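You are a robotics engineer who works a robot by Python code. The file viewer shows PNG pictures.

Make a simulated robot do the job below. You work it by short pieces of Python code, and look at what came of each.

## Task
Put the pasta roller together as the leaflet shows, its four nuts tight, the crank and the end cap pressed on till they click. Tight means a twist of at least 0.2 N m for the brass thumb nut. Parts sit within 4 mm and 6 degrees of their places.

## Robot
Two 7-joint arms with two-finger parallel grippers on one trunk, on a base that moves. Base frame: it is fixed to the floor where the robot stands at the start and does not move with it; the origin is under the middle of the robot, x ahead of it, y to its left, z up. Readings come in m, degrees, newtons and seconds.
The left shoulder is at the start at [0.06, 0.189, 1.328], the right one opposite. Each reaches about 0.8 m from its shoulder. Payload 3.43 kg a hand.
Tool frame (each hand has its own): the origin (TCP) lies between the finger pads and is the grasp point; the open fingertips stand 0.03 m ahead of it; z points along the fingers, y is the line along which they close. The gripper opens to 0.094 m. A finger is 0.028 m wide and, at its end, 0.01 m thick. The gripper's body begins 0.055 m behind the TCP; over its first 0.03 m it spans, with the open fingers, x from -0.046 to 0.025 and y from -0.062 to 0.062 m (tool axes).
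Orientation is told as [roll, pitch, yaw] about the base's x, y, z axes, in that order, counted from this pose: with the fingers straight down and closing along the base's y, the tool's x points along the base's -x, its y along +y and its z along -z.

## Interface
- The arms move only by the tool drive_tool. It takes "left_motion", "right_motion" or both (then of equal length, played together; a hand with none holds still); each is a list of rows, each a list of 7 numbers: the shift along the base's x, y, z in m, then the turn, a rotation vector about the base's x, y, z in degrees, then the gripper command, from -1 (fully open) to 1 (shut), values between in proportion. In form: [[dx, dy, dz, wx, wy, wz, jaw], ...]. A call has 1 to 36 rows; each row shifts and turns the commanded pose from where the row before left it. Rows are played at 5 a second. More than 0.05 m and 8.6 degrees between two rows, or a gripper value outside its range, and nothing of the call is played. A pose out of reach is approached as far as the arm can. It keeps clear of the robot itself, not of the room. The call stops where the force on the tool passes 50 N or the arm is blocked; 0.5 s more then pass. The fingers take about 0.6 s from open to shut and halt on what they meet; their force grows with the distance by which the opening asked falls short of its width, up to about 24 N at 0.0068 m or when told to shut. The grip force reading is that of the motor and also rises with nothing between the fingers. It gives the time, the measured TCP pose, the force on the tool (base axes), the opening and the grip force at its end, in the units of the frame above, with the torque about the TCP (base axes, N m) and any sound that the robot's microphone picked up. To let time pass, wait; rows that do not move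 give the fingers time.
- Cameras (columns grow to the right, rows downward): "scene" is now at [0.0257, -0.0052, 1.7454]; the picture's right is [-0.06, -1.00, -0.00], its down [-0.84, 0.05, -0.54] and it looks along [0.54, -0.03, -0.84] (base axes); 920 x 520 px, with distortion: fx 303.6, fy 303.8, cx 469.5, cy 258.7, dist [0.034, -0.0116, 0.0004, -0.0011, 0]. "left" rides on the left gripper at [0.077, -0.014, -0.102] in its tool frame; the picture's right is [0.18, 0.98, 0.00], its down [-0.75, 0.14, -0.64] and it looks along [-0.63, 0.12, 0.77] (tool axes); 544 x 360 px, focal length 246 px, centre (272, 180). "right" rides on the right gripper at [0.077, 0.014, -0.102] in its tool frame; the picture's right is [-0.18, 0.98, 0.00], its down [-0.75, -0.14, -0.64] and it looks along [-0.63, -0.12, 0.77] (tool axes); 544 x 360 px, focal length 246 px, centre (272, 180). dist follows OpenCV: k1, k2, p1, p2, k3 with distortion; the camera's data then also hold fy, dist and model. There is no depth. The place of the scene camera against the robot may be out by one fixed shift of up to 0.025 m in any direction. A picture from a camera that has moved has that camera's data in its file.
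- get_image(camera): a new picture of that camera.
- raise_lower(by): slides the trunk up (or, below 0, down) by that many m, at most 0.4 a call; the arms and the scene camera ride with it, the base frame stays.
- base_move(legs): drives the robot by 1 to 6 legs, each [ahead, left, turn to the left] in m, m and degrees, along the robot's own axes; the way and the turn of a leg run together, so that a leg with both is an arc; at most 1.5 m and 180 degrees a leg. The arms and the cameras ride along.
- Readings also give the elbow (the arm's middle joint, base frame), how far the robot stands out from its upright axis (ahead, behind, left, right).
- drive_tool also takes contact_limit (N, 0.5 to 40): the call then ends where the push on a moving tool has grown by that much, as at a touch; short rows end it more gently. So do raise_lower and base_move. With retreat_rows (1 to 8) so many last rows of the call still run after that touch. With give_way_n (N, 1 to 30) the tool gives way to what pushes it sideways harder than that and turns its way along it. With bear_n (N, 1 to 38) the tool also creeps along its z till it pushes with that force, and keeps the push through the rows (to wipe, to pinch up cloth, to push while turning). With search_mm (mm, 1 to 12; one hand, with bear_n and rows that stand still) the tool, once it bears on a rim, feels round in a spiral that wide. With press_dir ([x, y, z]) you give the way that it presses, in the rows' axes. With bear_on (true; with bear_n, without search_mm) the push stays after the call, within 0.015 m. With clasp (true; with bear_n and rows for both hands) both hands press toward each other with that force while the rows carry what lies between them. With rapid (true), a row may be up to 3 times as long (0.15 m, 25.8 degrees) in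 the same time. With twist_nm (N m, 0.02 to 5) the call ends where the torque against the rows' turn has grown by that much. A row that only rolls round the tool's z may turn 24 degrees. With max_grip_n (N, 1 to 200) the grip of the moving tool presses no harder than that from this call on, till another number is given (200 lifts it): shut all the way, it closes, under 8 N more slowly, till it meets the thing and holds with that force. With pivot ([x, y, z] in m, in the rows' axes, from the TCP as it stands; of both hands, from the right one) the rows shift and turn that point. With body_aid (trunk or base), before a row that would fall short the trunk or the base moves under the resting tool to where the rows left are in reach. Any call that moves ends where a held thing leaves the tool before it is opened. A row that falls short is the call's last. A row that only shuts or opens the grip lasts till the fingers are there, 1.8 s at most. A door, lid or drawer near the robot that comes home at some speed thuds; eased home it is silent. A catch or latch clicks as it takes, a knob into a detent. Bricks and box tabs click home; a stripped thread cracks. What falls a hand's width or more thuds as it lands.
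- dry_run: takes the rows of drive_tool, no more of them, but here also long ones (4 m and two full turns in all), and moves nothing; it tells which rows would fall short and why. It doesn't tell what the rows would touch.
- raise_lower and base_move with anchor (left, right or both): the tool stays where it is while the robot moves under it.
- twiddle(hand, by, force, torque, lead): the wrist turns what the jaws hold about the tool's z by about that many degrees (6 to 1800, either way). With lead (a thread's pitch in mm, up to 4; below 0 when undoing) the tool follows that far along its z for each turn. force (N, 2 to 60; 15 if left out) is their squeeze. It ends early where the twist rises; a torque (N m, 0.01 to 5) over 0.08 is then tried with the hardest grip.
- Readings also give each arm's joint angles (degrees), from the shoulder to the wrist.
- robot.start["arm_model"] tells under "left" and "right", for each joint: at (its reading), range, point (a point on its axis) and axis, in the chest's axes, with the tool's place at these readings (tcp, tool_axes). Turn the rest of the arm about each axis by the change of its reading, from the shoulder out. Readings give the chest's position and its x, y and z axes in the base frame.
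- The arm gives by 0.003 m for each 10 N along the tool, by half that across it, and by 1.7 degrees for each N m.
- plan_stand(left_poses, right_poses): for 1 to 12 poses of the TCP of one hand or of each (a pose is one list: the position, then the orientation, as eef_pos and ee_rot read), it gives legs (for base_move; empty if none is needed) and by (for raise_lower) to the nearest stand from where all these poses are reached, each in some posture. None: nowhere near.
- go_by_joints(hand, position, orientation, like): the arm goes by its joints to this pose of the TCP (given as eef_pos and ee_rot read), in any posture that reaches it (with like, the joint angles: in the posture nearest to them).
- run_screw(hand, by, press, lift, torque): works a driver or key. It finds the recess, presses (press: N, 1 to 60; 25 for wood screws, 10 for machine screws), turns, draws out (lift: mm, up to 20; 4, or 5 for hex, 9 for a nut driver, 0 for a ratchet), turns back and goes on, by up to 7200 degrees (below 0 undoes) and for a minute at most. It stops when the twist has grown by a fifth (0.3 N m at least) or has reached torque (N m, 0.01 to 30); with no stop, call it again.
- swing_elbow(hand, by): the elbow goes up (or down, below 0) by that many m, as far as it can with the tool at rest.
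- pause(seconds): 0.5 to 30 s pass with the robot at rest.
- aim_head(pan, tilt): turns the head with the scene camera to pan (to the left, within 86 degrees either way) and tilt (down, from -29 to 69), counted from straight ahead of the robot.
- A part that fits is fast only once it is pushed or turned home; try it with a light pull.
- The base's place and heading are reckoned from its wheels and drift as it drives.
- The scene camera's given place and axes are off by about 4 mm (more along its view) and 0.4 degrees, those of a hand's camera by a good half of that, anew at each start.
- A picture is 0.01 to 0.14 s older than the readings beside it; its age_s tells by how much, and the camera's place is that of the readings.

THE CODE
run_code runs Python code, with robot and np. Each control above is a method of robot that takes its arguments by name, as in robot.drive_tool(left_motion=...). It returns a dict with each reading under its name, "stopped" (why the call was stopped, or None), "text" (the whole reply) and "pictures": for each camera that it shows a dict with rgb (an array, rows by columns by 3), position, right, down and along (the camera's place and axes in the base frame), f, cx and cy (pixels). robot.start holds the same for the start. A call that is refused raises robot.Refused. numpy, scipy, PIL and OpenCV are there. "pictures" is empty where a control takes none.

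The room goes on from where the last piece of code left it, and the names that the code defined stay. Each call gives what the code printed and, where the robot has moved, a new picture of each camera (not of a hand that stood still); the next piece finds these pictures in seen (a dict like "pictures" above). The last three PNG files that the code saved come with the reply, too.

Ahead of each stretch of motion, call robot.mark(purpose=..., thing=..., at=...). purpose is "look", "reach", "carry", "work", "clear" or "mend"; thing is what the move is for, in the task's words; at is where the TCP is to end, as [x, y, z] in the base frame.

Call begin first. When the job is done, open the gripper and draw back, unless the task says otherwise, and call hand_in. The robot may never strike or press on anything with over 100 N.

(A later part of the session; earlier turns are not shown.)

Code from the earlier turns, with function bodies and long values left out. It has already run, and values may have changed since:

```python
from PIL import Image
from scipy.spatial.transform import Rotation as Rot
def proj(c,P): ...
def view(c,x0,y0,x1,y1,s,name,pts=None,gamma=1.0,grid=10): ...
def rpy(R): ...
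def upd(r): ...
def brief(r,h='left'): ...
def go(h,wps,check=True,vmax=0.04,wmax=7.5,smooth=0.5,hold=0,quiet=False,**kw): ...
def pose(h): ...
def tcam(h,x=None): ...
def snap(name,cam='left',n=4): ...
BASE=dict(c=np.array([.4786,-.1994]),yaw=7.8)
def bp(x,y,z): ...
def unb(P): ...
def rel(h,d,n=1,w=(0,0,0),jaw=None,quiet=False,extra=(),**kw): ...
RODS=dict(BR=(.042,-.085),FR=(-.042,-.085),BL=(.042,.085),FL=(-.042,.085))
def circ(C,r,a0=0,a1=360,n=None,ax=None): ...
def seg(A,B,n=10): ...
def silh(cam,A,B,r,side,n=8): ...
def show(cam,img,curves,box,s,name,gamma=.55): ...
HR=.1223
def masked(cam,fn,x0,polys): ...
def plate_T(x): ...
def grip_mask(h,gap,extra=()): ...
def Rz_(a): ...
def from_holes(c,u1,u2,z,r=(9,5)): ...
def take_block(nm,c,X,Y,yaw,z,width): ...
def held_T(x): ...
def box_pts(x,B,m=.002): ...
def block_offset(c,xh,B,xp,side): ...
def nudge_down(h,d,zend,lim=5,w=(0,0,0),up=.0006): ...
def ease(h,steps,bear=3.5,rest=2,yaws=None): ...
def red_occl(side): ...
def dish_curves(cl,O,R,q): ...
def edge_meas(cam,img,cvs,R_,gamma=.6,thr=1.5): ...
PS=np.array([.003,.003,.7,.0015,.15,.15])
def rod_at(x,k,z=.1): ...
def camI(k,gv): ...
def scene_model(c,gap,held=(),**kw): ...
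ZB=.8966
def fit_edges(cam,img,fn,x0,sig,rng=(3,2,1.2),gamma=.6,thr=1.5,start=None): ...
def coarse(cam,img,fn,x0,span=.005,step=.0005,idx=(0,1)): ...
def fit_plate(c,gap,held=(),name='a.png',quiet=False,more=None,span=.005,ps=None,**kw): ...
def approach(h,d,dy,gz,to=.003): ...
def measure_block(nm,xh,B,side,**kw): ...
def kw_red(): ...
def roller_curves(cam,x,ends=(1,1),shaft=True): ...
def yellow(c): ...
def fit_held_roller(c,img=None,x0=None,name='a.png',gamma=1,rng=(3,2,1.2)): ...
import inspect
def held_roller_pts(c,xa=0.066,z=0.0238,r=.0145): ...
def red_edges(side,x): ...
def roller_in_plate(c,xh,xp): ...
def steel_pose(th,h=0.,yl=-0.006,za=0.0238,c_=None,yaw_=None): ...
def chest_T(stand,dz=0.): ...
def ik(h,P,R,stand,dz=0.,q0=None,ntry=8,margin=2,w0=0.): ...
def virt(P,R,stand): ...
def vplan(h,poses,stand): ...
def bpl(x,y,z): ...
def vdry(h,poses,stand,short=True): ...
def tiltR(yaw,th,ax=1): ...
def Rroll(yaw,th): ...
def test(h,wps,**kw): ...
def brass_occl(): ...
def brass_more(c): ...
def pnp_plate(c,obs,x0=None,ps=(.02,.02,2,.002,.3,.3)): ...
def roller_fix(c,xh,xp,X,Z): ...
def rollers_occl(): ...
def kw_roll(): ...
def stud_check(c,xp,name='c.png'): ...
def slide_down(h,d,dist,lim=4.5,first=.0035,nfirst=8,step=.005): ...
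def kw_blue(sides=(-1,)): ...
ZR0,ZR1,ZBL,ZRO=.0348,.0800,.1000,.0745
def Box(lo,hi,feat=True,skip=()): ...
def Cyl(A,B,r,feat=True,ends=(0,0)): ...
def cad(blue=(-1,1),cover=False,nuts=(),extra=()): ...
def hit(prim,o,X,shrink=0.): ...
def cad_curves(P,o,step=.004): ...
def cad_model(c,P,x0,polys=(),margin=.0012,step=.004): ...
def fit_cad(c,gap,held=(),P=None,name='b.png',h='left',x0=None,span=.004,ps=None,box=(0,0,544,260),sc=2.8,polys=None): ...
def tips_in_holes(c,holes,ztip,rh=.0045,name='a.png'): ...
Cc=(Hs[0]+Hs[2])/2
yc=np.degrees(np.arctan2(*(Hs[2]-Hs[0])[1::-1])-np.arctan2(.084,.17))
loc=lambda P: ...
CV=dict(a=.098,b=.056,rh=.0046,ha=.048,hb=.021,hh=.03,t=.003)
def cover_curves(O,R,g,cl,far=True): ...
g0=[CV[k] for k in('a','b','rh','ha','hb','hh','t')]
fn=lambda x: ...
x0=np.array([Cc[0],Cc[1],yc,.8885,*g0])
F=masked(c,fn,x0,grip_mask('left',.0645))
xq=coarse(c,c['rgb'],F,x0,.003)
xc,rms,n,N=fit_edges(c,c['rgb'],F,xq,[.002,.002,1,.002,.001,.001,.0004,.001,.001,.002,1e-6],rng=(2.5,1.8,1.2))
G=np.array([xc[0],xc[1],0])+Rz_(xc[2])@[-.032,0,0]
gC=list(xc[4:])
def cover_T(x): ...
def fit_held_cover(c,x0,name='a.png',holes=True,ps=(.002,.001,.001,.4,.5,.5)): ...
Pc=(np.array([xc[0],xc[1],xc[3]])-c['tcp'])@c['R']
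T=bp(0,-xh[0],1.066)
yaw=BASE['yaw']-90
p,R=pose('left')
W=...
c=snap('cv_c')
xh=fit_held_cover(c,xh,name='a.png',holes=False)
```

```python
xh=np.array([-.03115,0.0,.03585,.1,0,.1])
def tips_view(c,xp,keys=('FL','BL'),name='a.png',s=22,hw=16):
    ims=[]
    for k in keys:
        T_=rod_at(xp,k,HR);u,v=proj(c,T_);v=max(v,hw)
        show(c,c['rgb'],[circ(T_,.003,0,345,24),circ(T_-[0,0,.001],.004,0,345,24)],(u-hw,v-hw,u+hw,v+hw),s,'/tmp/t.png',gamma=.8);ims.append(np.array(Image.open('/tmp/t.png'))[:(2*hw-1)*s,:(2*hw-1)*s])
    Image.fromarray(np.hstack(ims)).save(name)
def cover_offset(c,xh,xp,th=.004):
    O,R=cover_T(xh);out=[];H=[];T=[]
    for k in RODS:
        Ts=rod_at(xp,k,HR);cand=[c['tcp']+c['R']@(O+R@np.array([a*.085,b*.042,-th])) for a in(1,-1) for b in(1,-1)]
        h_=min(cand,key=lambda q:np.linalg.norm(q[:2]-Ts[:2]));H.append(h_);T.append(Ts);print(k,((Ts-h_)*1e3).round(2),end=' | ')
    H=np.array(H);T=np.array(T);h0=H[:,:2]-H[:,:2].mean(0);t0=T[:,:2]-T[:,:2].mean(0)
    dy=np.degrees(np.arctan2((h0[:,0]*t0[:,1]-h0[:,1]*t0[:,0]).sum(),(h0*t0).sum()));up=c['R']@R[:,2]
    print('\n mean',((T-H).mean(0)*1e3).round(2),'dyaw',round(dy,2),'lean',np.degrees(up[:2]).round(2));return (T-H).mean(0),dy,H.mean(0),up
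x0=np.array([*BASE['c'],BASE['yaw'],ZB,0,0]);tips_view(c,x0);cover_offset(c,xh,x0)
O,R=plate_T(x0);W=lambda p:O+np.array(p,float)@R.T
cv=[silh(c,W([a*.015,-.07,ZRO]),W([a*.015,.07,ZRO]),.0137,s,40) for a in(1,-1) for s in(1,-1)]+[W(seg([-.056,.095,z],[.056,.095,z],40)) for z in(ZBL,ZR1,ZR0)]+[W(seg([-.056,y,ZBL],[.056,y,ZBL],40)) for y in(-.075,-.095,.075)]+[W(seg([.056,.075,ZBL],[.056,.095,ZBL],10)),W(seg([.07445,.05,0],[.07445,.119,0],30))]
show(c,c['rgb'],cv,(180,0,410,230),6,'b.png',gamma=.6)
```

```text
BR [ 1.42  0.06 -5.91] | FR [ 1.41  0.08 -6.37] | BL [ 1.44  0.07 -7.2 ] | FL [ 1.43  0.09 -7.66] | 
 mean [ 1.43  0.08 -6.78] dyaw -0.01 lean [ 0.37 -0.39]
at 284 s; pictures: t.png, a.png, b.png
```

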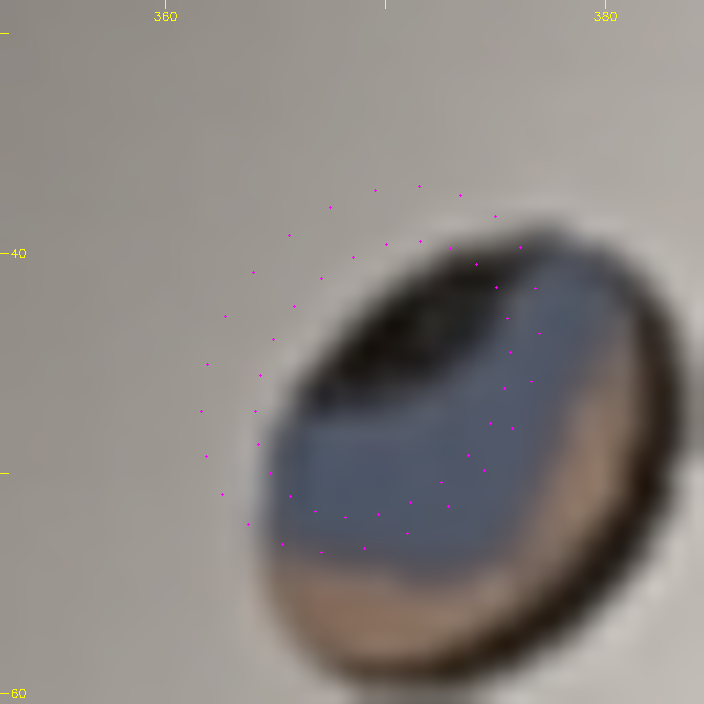

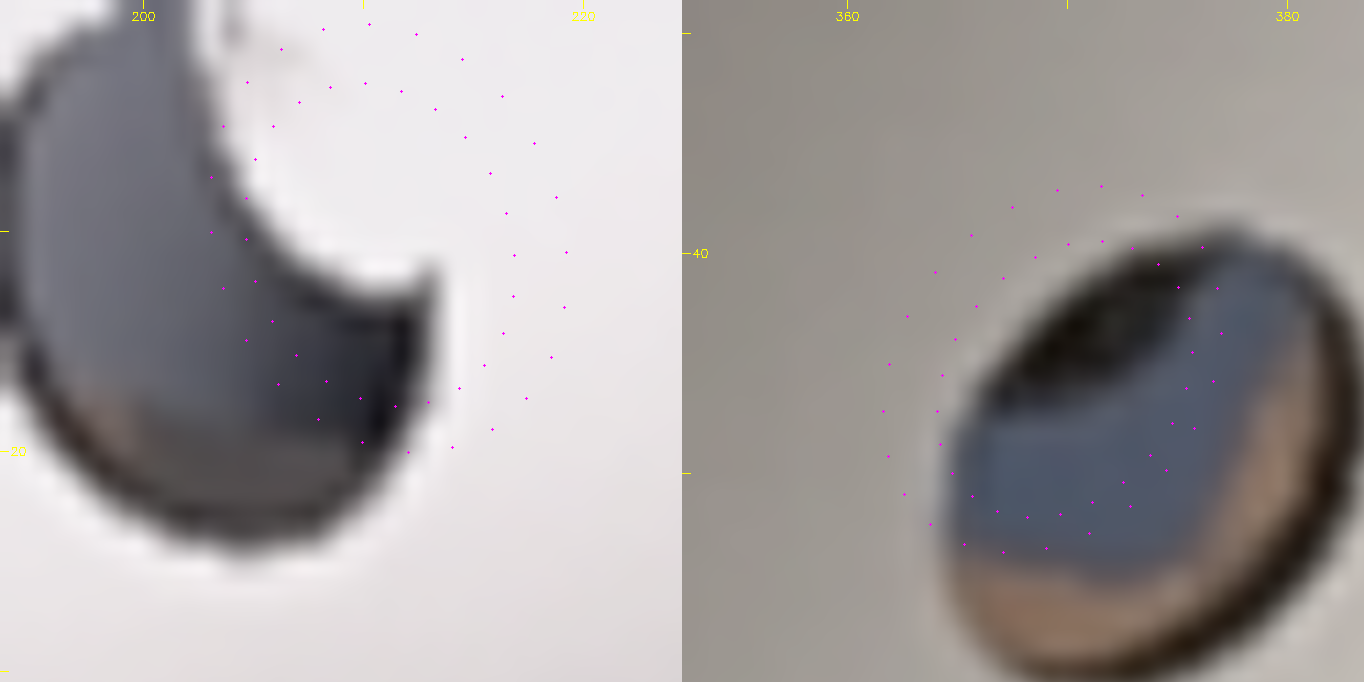

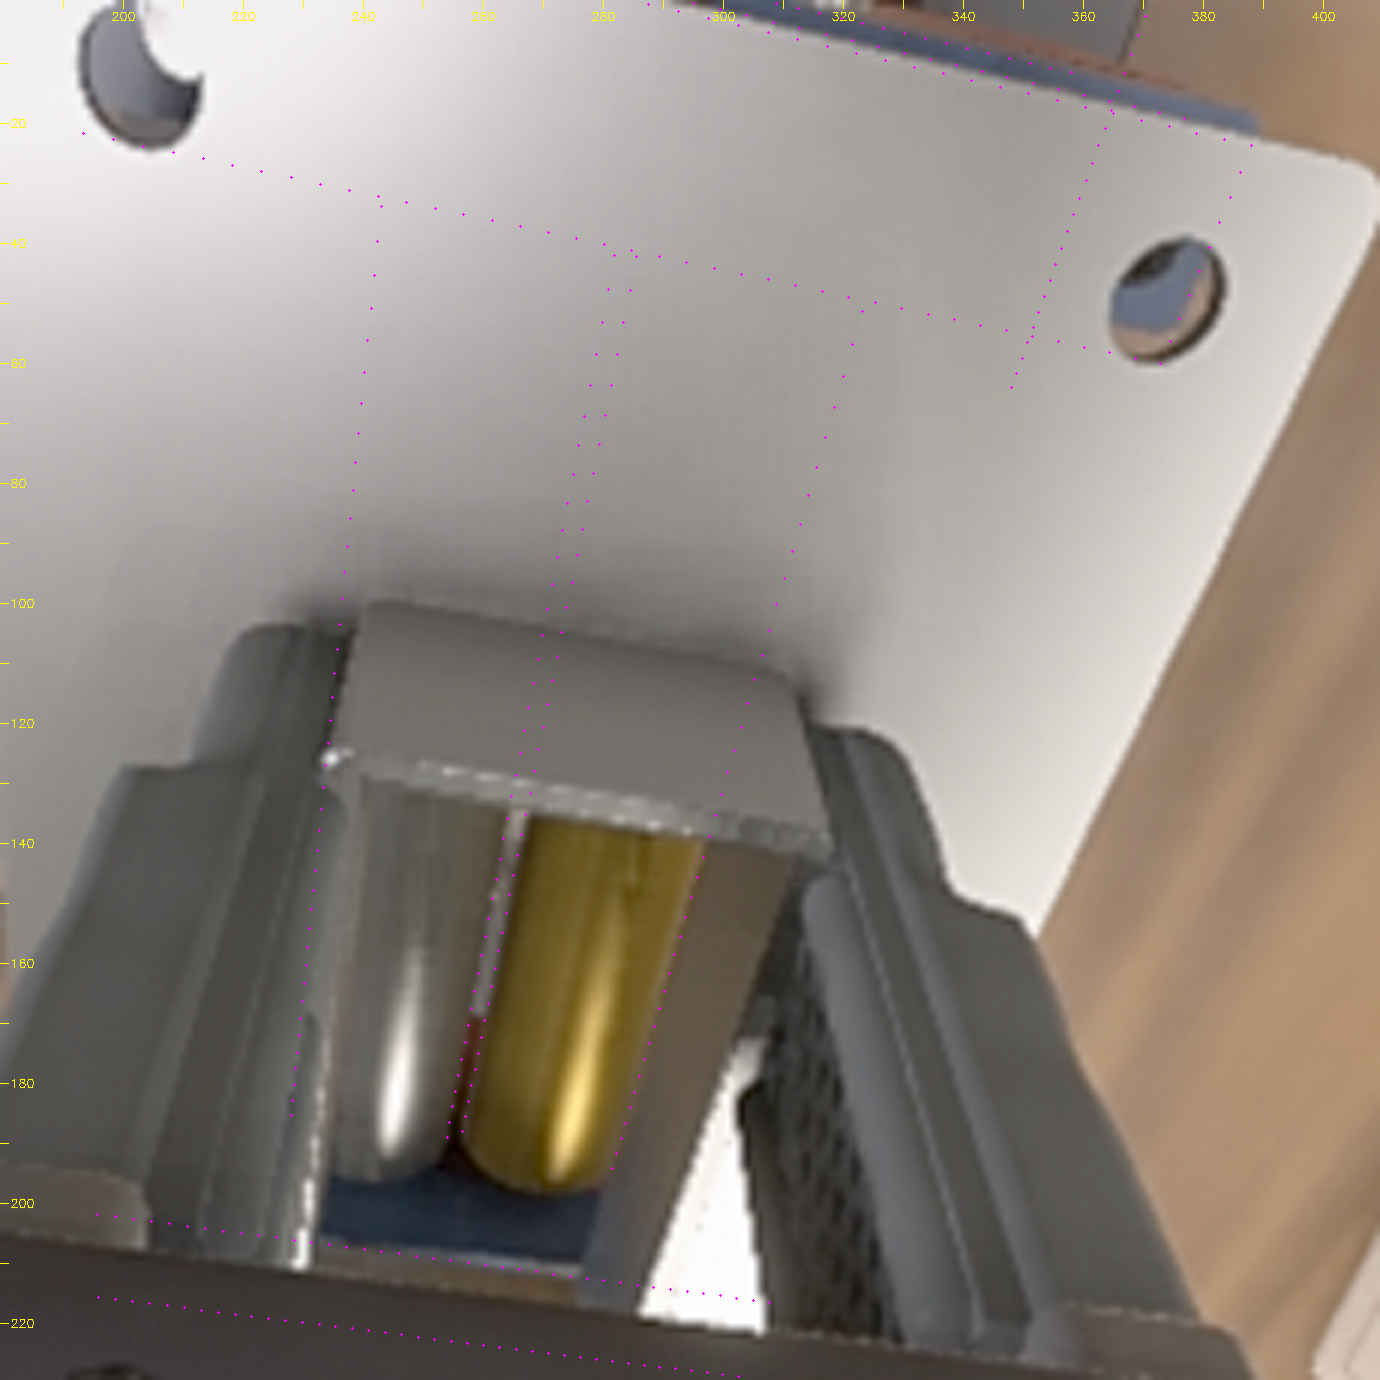

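```python
def thru_model(c,xh,x0,th=.004):
    Oc,Rc=cover_T(xh);Oc=c['tcp']+c['R']@Oc;Rc=c['R']@Rc;o=Rc.T@(c['position']-Oc)
    def vis(Wd):
        X=(Wd-Oc)@Rc;k_h=np.ones(len(X),bool);k_o=np.ones(len(X),bool);k_p=np.ones(len(X),bool)
        for z in(0,-th):
            q=o+(X-o)*((z-o[2])/(X[:,2]-o[2]))[:,None]
            k_h&=np.hypot(abs(q[:,0])-.085,abs(q[:,1])-.042)<.0039
            k_o&=(abs(q[:,0])>.0978)|(abs(q[:,1])>.0572)
        for z in(.029,-th):
            q=o+(X-o)*((z-o[2])/(X[:,2]-o[2]))[:,None];k_p&=(abs(q[:,0])<.044)&(abs(q[:,1])<.017)
        uv=np.atleast_2d(proj(c,Wd));return (k_h|k_o|k_p)&(uv[:,1]>1.5)&(uv[:,1]<195+(uv[:,0]-100)*.105)
    O,R=plate_T(x0);cl=R.T@(c['position']-O);cam={'position':cl};cvs=[]
    for a in(1,-1):
        C=np.array([a*.042,.085,HR-.001]);az=np.degrees(np.arctan2(*(cl-C)[1::-1]));cvs.append(circ(C,.0039,az+85,az+275,22))
        cvs.append(seg([a*.056,.076,ZBL],[a*.056,.093,ZBL],14))
        cvs.append(silh(cam,[a*.015,-.066,ZRO],[a*.015,.03,ZRO],.0139,a*(1),18))
    cvs+=[seg([-.054,.075,ZBL],[-.03,.075,ZBL],24),seg([.03,.075,ZBL],[.054,.075,ZBL],24),seg([-.02,-.075,ZBL],[.03,-.075,ZBL],10),seg([-.054,.095,ZR1],[.054,.095,ZR1],20),seg([.07445,.09,0],[.07445,.117,0],10)]
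    keep=[]
    for cv in cvs:
        k=vis(O+cv@R.T)
        if k.sum()>=3: keep.append(cv[k])
    return lambda x:[plate_T(x)[0]+cv@plate_T(x)[1].T for cv in keep]
def fit_thru(c,xh,x0,name='b.png',rng=(2,1.5,1.2)):
    x=np.array(x0)
    for it in range(2):
        F=thru_model(c,xh,x);x,rms,n,N=fit_edges(c,c['rgb'],F,x0,PS,rng=rng,start=x)
    print('plate',(x*[1000,1000,1,1000,1,1]).round(2),round(rms,2),n,N)
    show(c,c['rgb'],F(x),(180,0,410,230),6,name,gamma=.6);return x
x1=x0+[-.0005,.0025,0,0,0,0]
xp=fit_thru(c,xh,x1);tips_view(c,xp);d,dy,Hm,up=cover_offset(c,xh,xp)
```

```text
plate [ 474.08 -192.5     7.01  895.68   -0.49   -0.19] 0.25 44 51
BR [ 0.44  2.49 -5.98] | FR [ 0.43  2.55 -6.63] | BL [ 0.57  2.5  -8.78] | FL [ 0.56  2.57 -9.43] | 
 mean [ 0.5   2.53 -7.71] dyaw -0.05 lean [ 0.37 -0.39]
at 284 s; pictures: b.png, t.png, a.png
```

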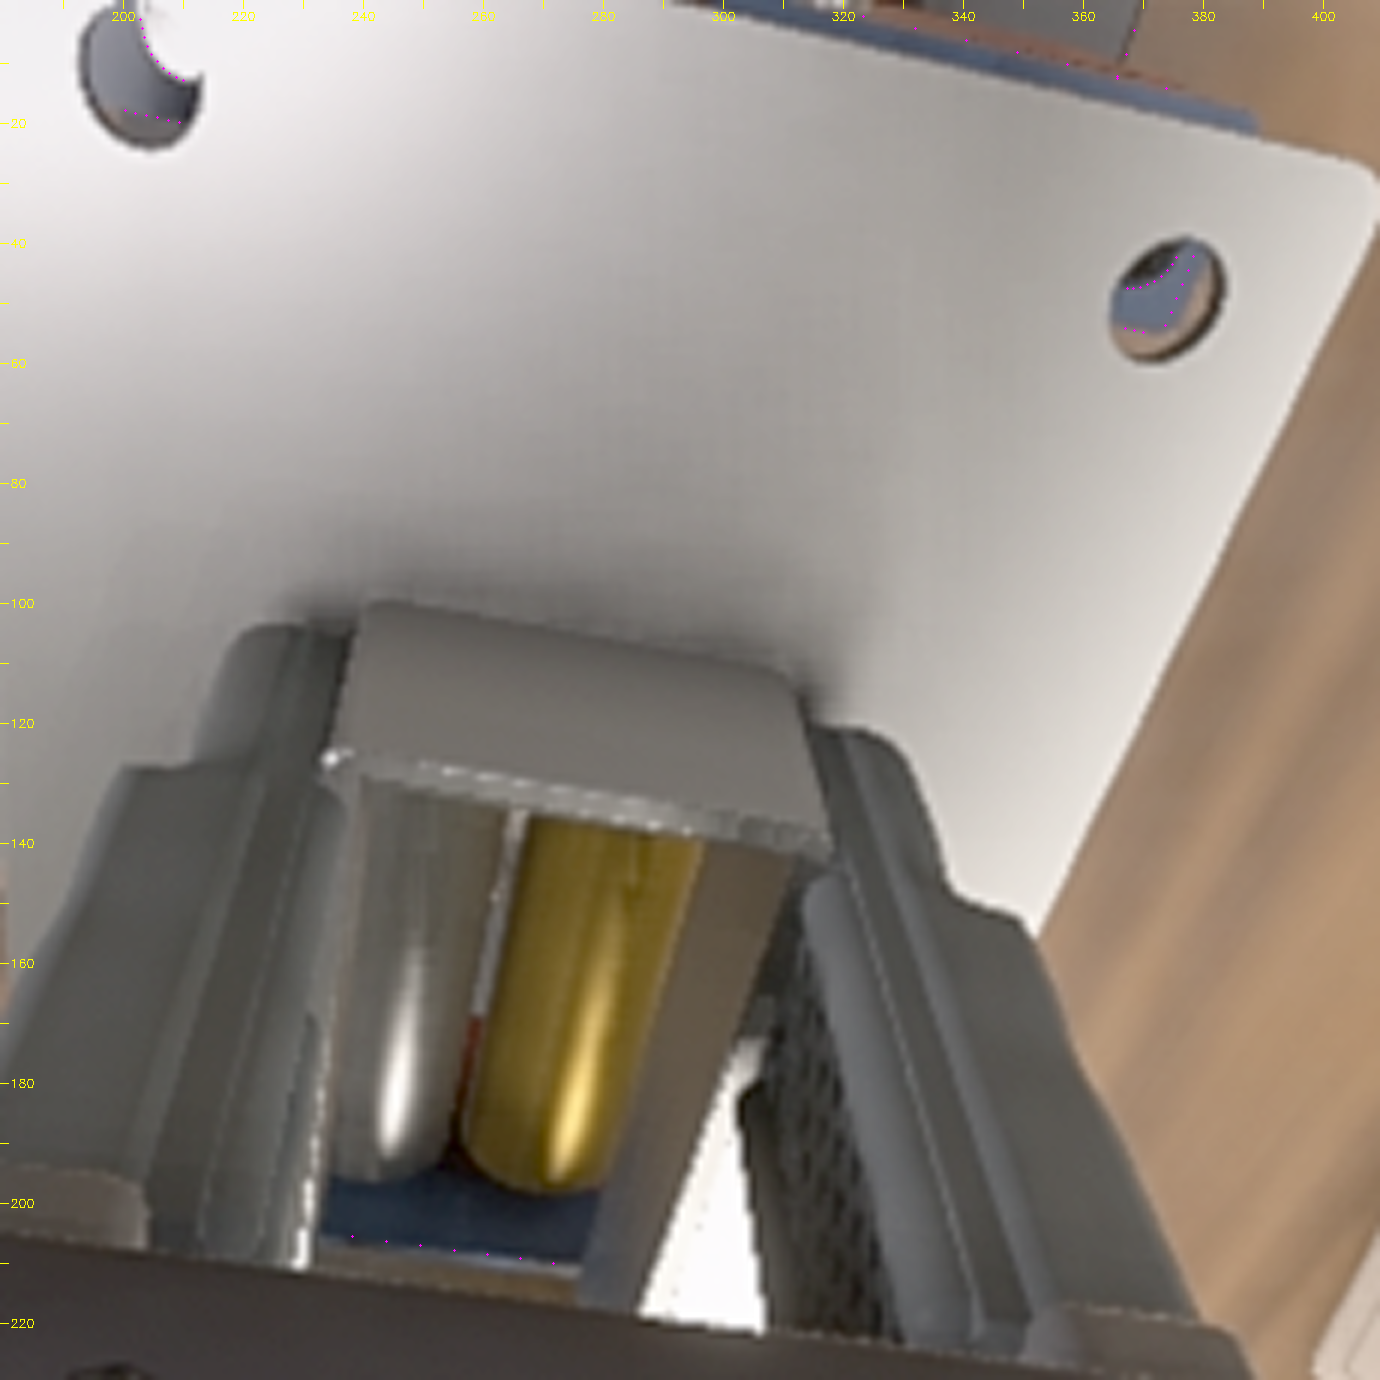

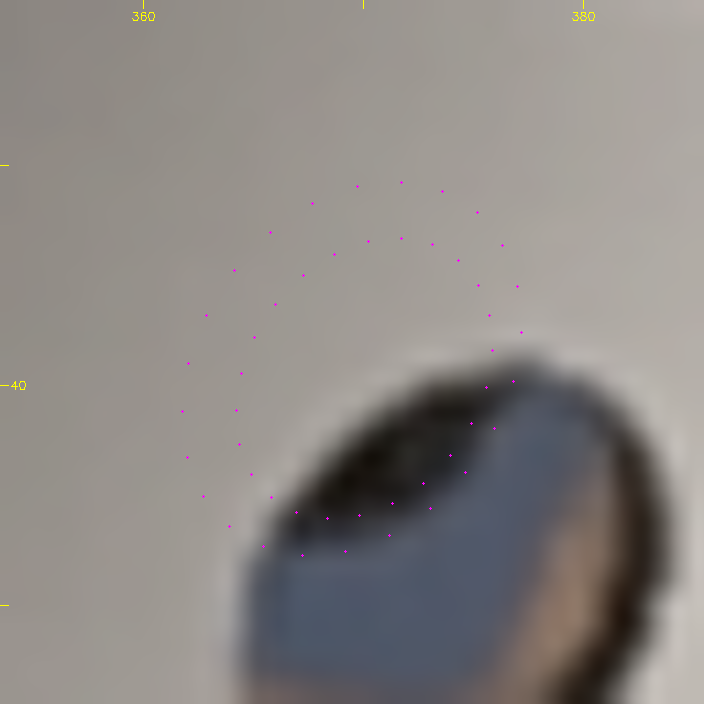

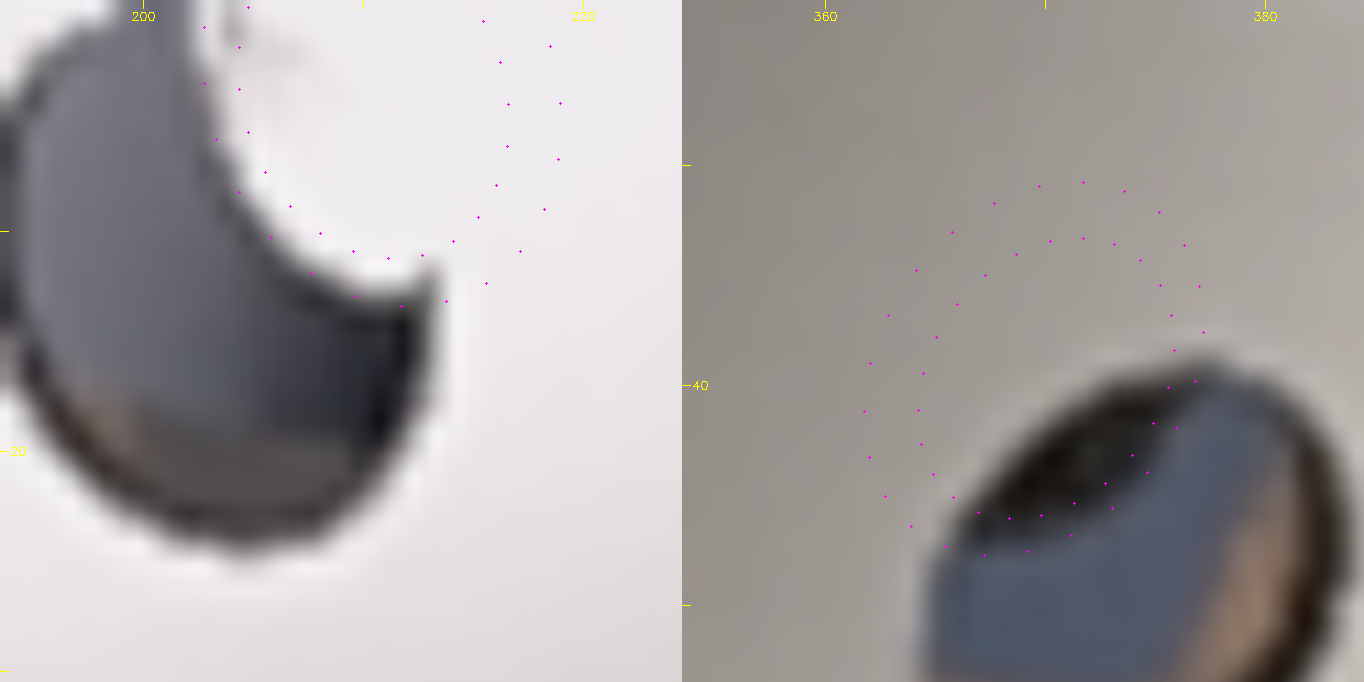

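```python
src=inspect.getsource(thru_model).replace('.0139,a*(1),18','.0139,-a,18');exec(src)
xp=fit_thru(c,xh,x1);d,dy,Hm,up=cover_offset(c,xh,xp)
w=np.array([-.55,-.4,dy]);lever=c['tcp']-Hm
shift=np.array([d[0],d[1],d[2]+.0028])+np.cross(np.radians(w),lever);print(shift)
r=rel('left',shift*[.7,.7,.4],1,w=w,extra=[[*(shift*[.3,.3,.6]),0,0,0,1]])
c=snap('cv_d');print(c['tcp'],rpy(c['R']))
xp=fit_thru(c,xh,np.r_[xp[:2]+[0,.0005],xp[2],ZB,0,0],rng=(3,2,1.2));tips_view(c,xp);d,dy,Hm,up=cover_offset(c,xh,xp)
```

```text
plate [ 474.6  -192.43    7.16  895.7    -0.49   -0.28] 0.27 66 71
BR [ 0.97  2.68 -5.89] | FR [ 0.98  2.54 -6.67] | BL [ 0.68  2.64 -8.72] | FL [ 0.7  2.5 -9.5] | 
 mean [ 0.83  2.59 -7.69] dyaw 0.1 lean [ 0.37 -0.39]
[ 0.0005  0.003  -0.0052]
stop: None | t 285.1 | pos [0.4707, -0.1613, 1.0593] rot [0.2, -0.3, -83.0] F [0.9, 0.2, -1.5] T [0.08, 0.03, 0.02] gap 0.0415 gf 24.0 q [11.2, 35.8, 30.4, 85.6, -0.1, 27.9, -23.0]
   > left joints allow a turn about the tool's z of: [150.0, -190.0]
[ 0.4705 -0.1601  1.0602] [  0.1855  -0.3123 -82.9324]
plate [ 475.72 -192.21    7.17  894.27    0.     -0.16] 0.31 55 59
BR [ 1.14 -0.81 -4.3 ] | FR [ 1.18 -1.1  -4.41] | BL [ 0.54 -0.88 -3.42] | FL [ 0.58 -1.18 -3.53] | 
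 mean [ 0.86 -0.99 -3.92] dyaw 0.2 lean [-0.12  0.3 ]
at 285 s; pictures: scene, left, b.png, t.png, a.png
```

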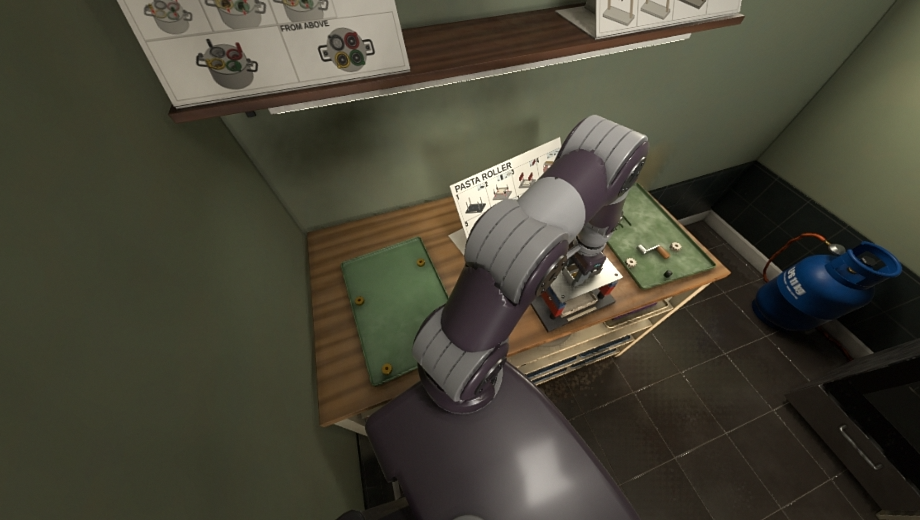

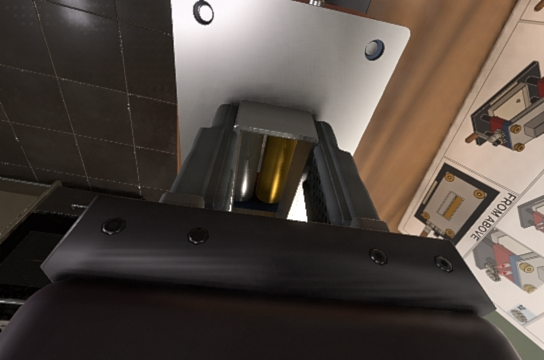

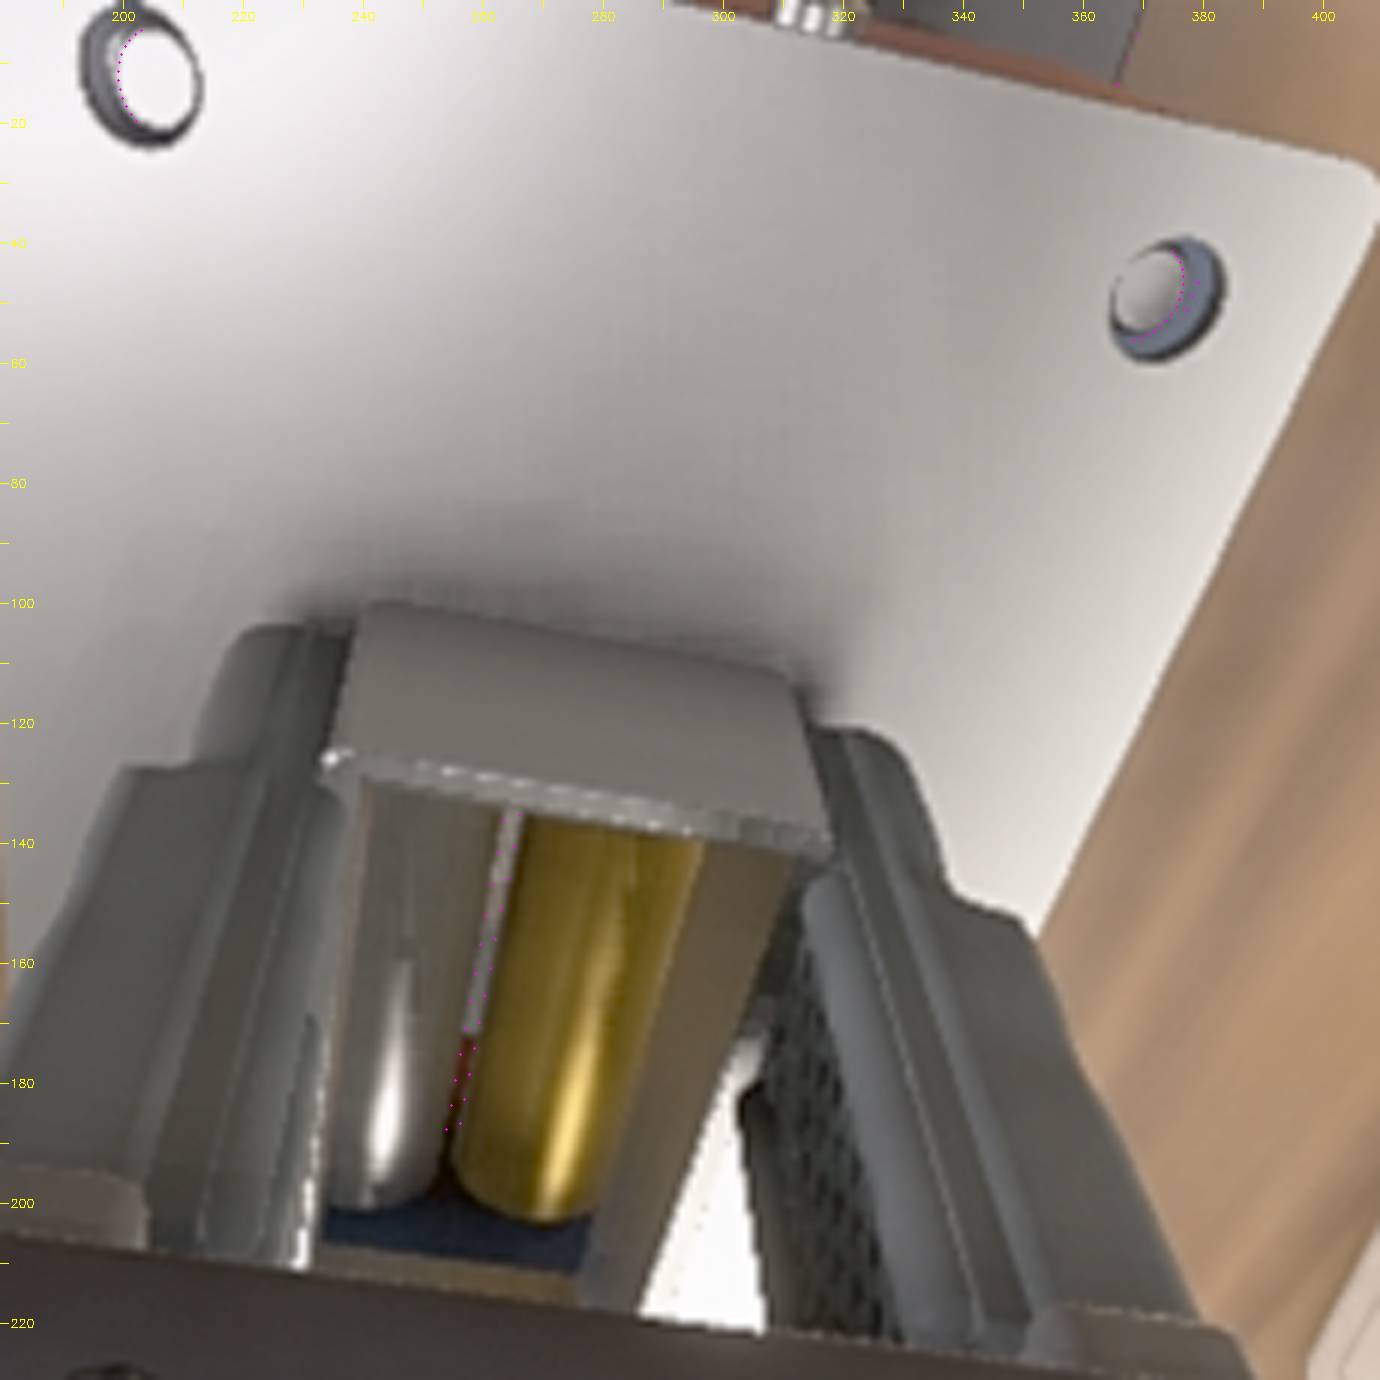

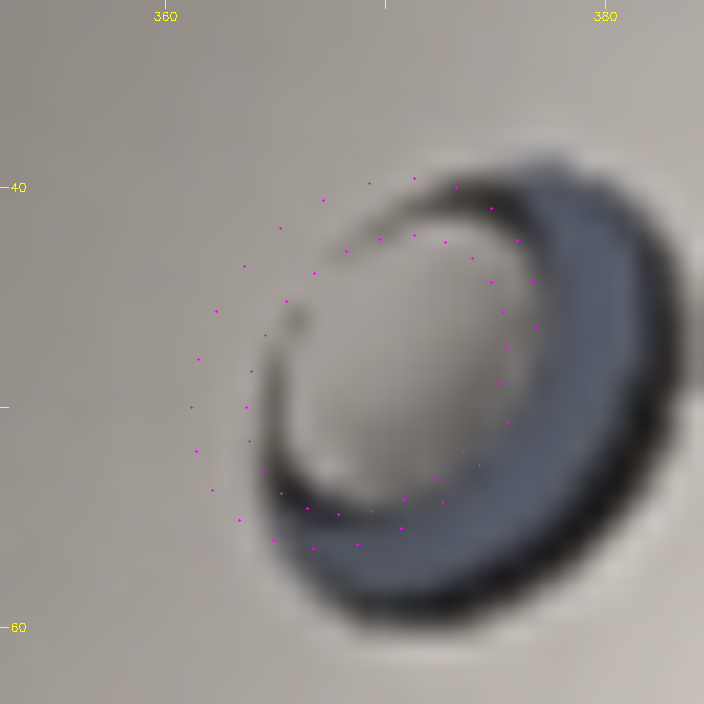

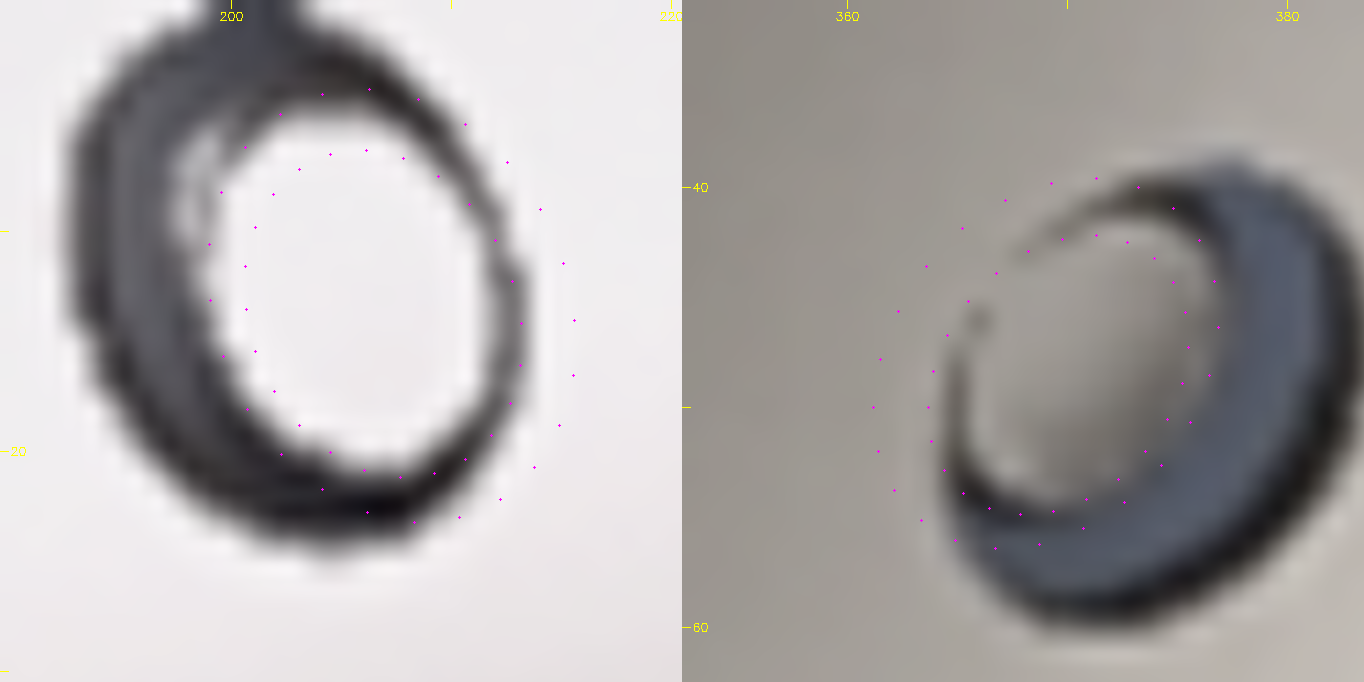

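```python
def tips2(c,xh,z0,e0=(0,0),th=.004,arcs=((0,345),(0,345)),name='a.png'):
    tc=tcam('left');O,R=cover_T(xh);Hs=[O+R@[-.085,s*.042,-th] for s in(-1,1)];M=(Hs[0]+Hs[1])/2;yaw0=np.degrees(np.arctan2(-(Hs[1]-Hs[0])[0],(Hs[1]-Hs[0])[1]))
    def fn(x):
        return [circ(np.array(x[:3])+Rz_(x[3])@[0,s*.042,0],x[4],a[0],a[1],22) for s,a in zip((-1,1),arcs)]
    x,rms,n,N=fit_edges(tc,c['rgb'],fn,[M[0]+e0[0],M[1]+e0[1],z0,yaw0,.0032],[.001,.001,.002,.5,.0002],rng=(1.6,1.3,1.1))
    ims=[]
    for s,cv in zip((-1,1),fn(x)):
        u,v=proj(tc,O+R@[-.085,s*.042,0]);v=max(v,16);show(tc,c['rgb'],[cv,circ(O+R@[-.085,s*.042,0],gC[2],0,350,30)],(u-16,v-16,u+16,v+16),22,'/tmp/t.bmp',gamma=.8);ims.append(np.array(Image.open('/tmp/t.bmp'))[:680,:680])
    Image.fromarray(np.hstack(ims)).save(name)
    e=np.r_[x[:2]-M[:2],0];dyw=-(x[3]-yaw0)
    print('tips',(x*[1e3,1e3,1e3,1,1e3]).round(2),round(rms,2),n,N,'| tool off',(e*1e3).round(2),'world',(c['R']@e*1e3).round(2),'dyaw(world)',round(dyw,2),'gap',round((x[2]-M[2])*1e3,2))
    return c['R']@e,dyw,x[2]-M[2],c['tcp']+c['R']@M
e,dyw,gp,Mw=tips2(c,xh,.042,e0=(-.0007,.0005))
xh2=fit_held_cover(c,xh,name=None,holes=False)
```

```text
tips [53.32  0.38 42.32 -0.24  3.25] 0.38 44 44 | tool off [-0.53  0.24  0.  ] world [ 0.3 -0.5  0. ] dyaw(world) 0.34 gap 2.47
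held cover [-31.17   0.04  35.7    0.29   0.03   0.11] 0.19 56 56
at 285 s; pictures: a.png
```

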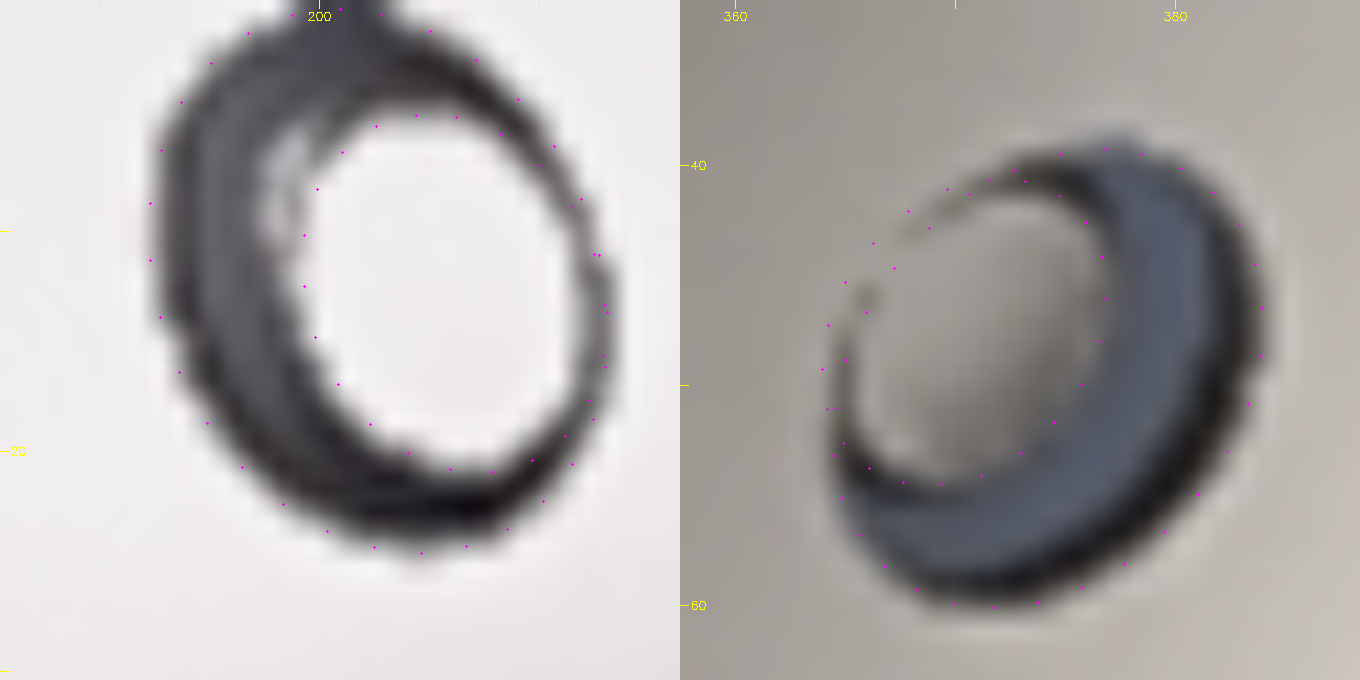

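```python
rows=[[.0005,-.00045,-.0005,0,0,.25,1]]+[[0,0,-.002,0,0,0,1]]*3+[[0,0,-.004,0,0,0,1]]*3+[[0,0,-.0025,0,0,0,1]]*4
r=upd(robot.drive_tool(left_motion=rows,contact_limit=5));brief(r)
c=snap('cv_e');print(c['tcp'],rpy(c['R']))
xh2=fit_held_cover(c,xh,name='b.png',holes=False)
Image.fromarray(c['rgb']).resize((1088,720),Image.BICUBIC).save('a.png')
```

```text
stop: stopped in row 11 (left hand): the force on the tool changed by as much as was asked; the commanded pose now lies on the row's line, as far along as the tool got | t 287.8 | pos [0.4717, -0.1602, 1.0375] rot [0.1, -0.3, -83.0] F [0.1, -0.4, -1.1] T [0.09, 0.06, -0.01] gap 0.0414 gf 23.9 q [11.3, 39.2, 31.1, 83.6, 0.1, 25.8, -23.3]
   > left joints allow a turn about the tool's z of: [150.0, -190.0]
   > stopped in row 11 (left hand): the force on the tool changed by as much as was asked; the commanded pose now lies on the row's line, as far along as the tool got
[ 0.471  -0.1604  1.0369] [  0.1105  -0.3962 -82.9938]
held cover [-31.21   0.11  35.98   0.23   0.2    0.08] 0.24 56 56
at 288 s; pictures: scene, left, b.png, a.png
```

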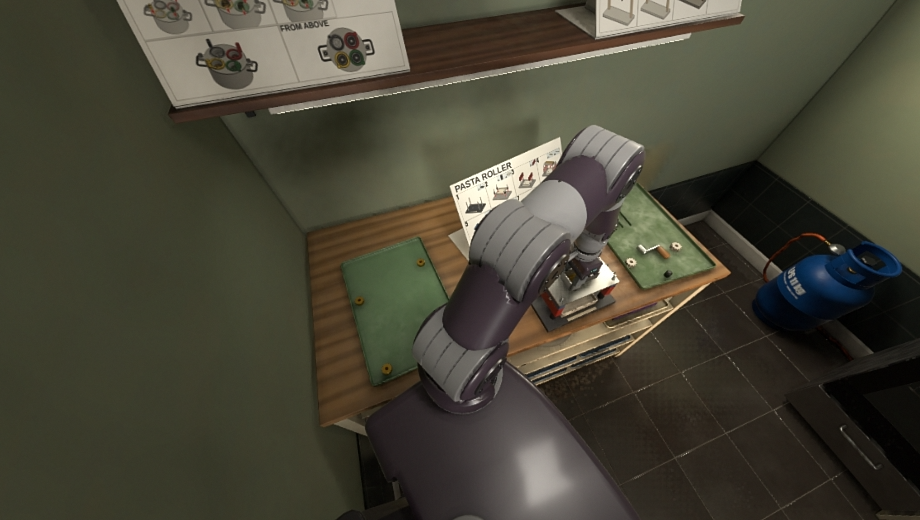

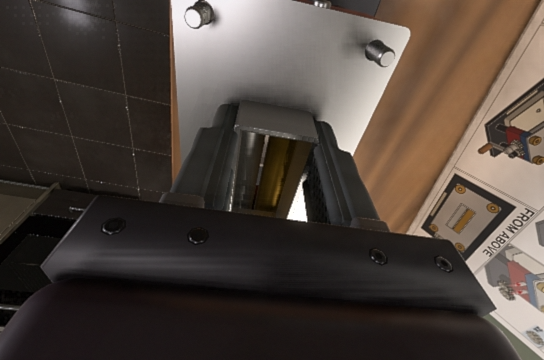

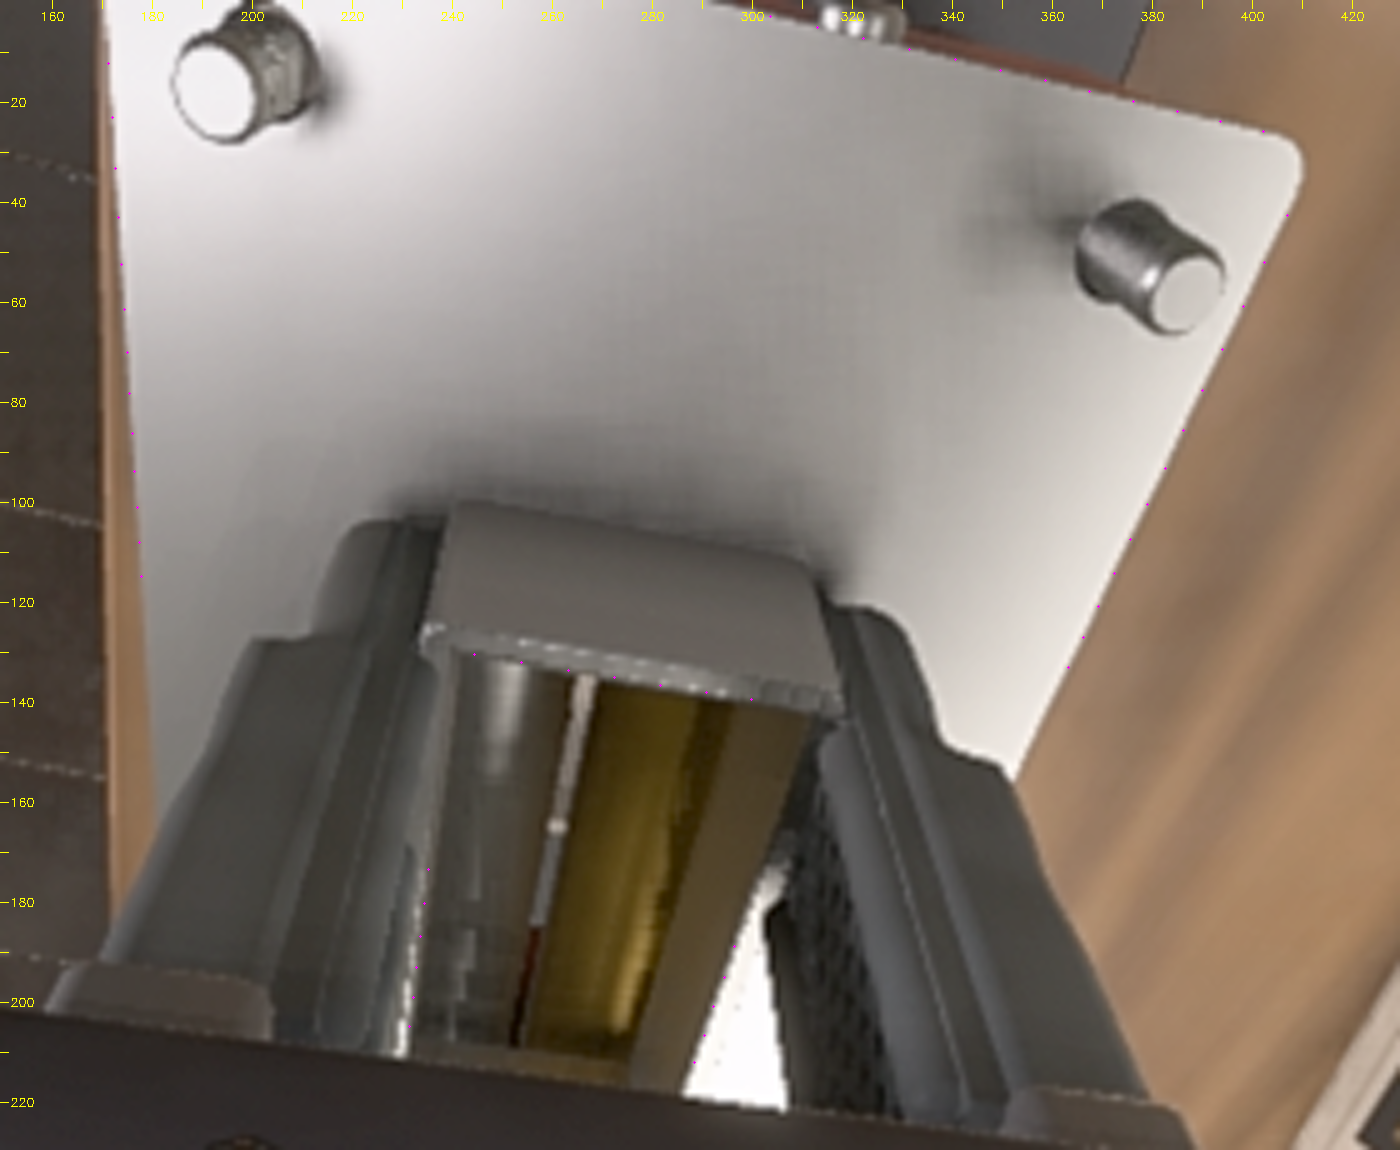

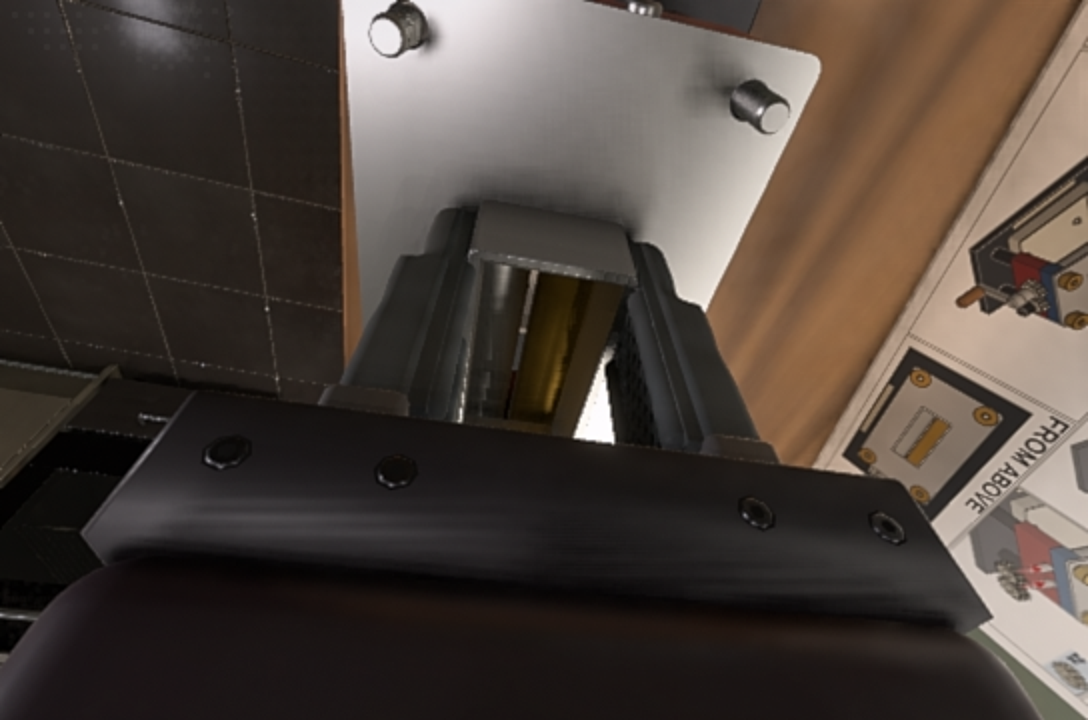

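```python
e,dyw,gp,Mw=tips2(c,xh,.0185,e0=(0,0))
s=snap('L5','scene');view(s,515,235,650,345,8,'b.png',gamma=.8)
```

```text
tips [54.03 -0.05 18.01 -0.16  3.03] 0.25 44 44 | tool off [ 0.18 -0.19  0.  ] world [-0.22  0.15 -0.  ] dyaw(world) 0.26 gap -21.84
at 288 s; pictures: a.png, b.png
```

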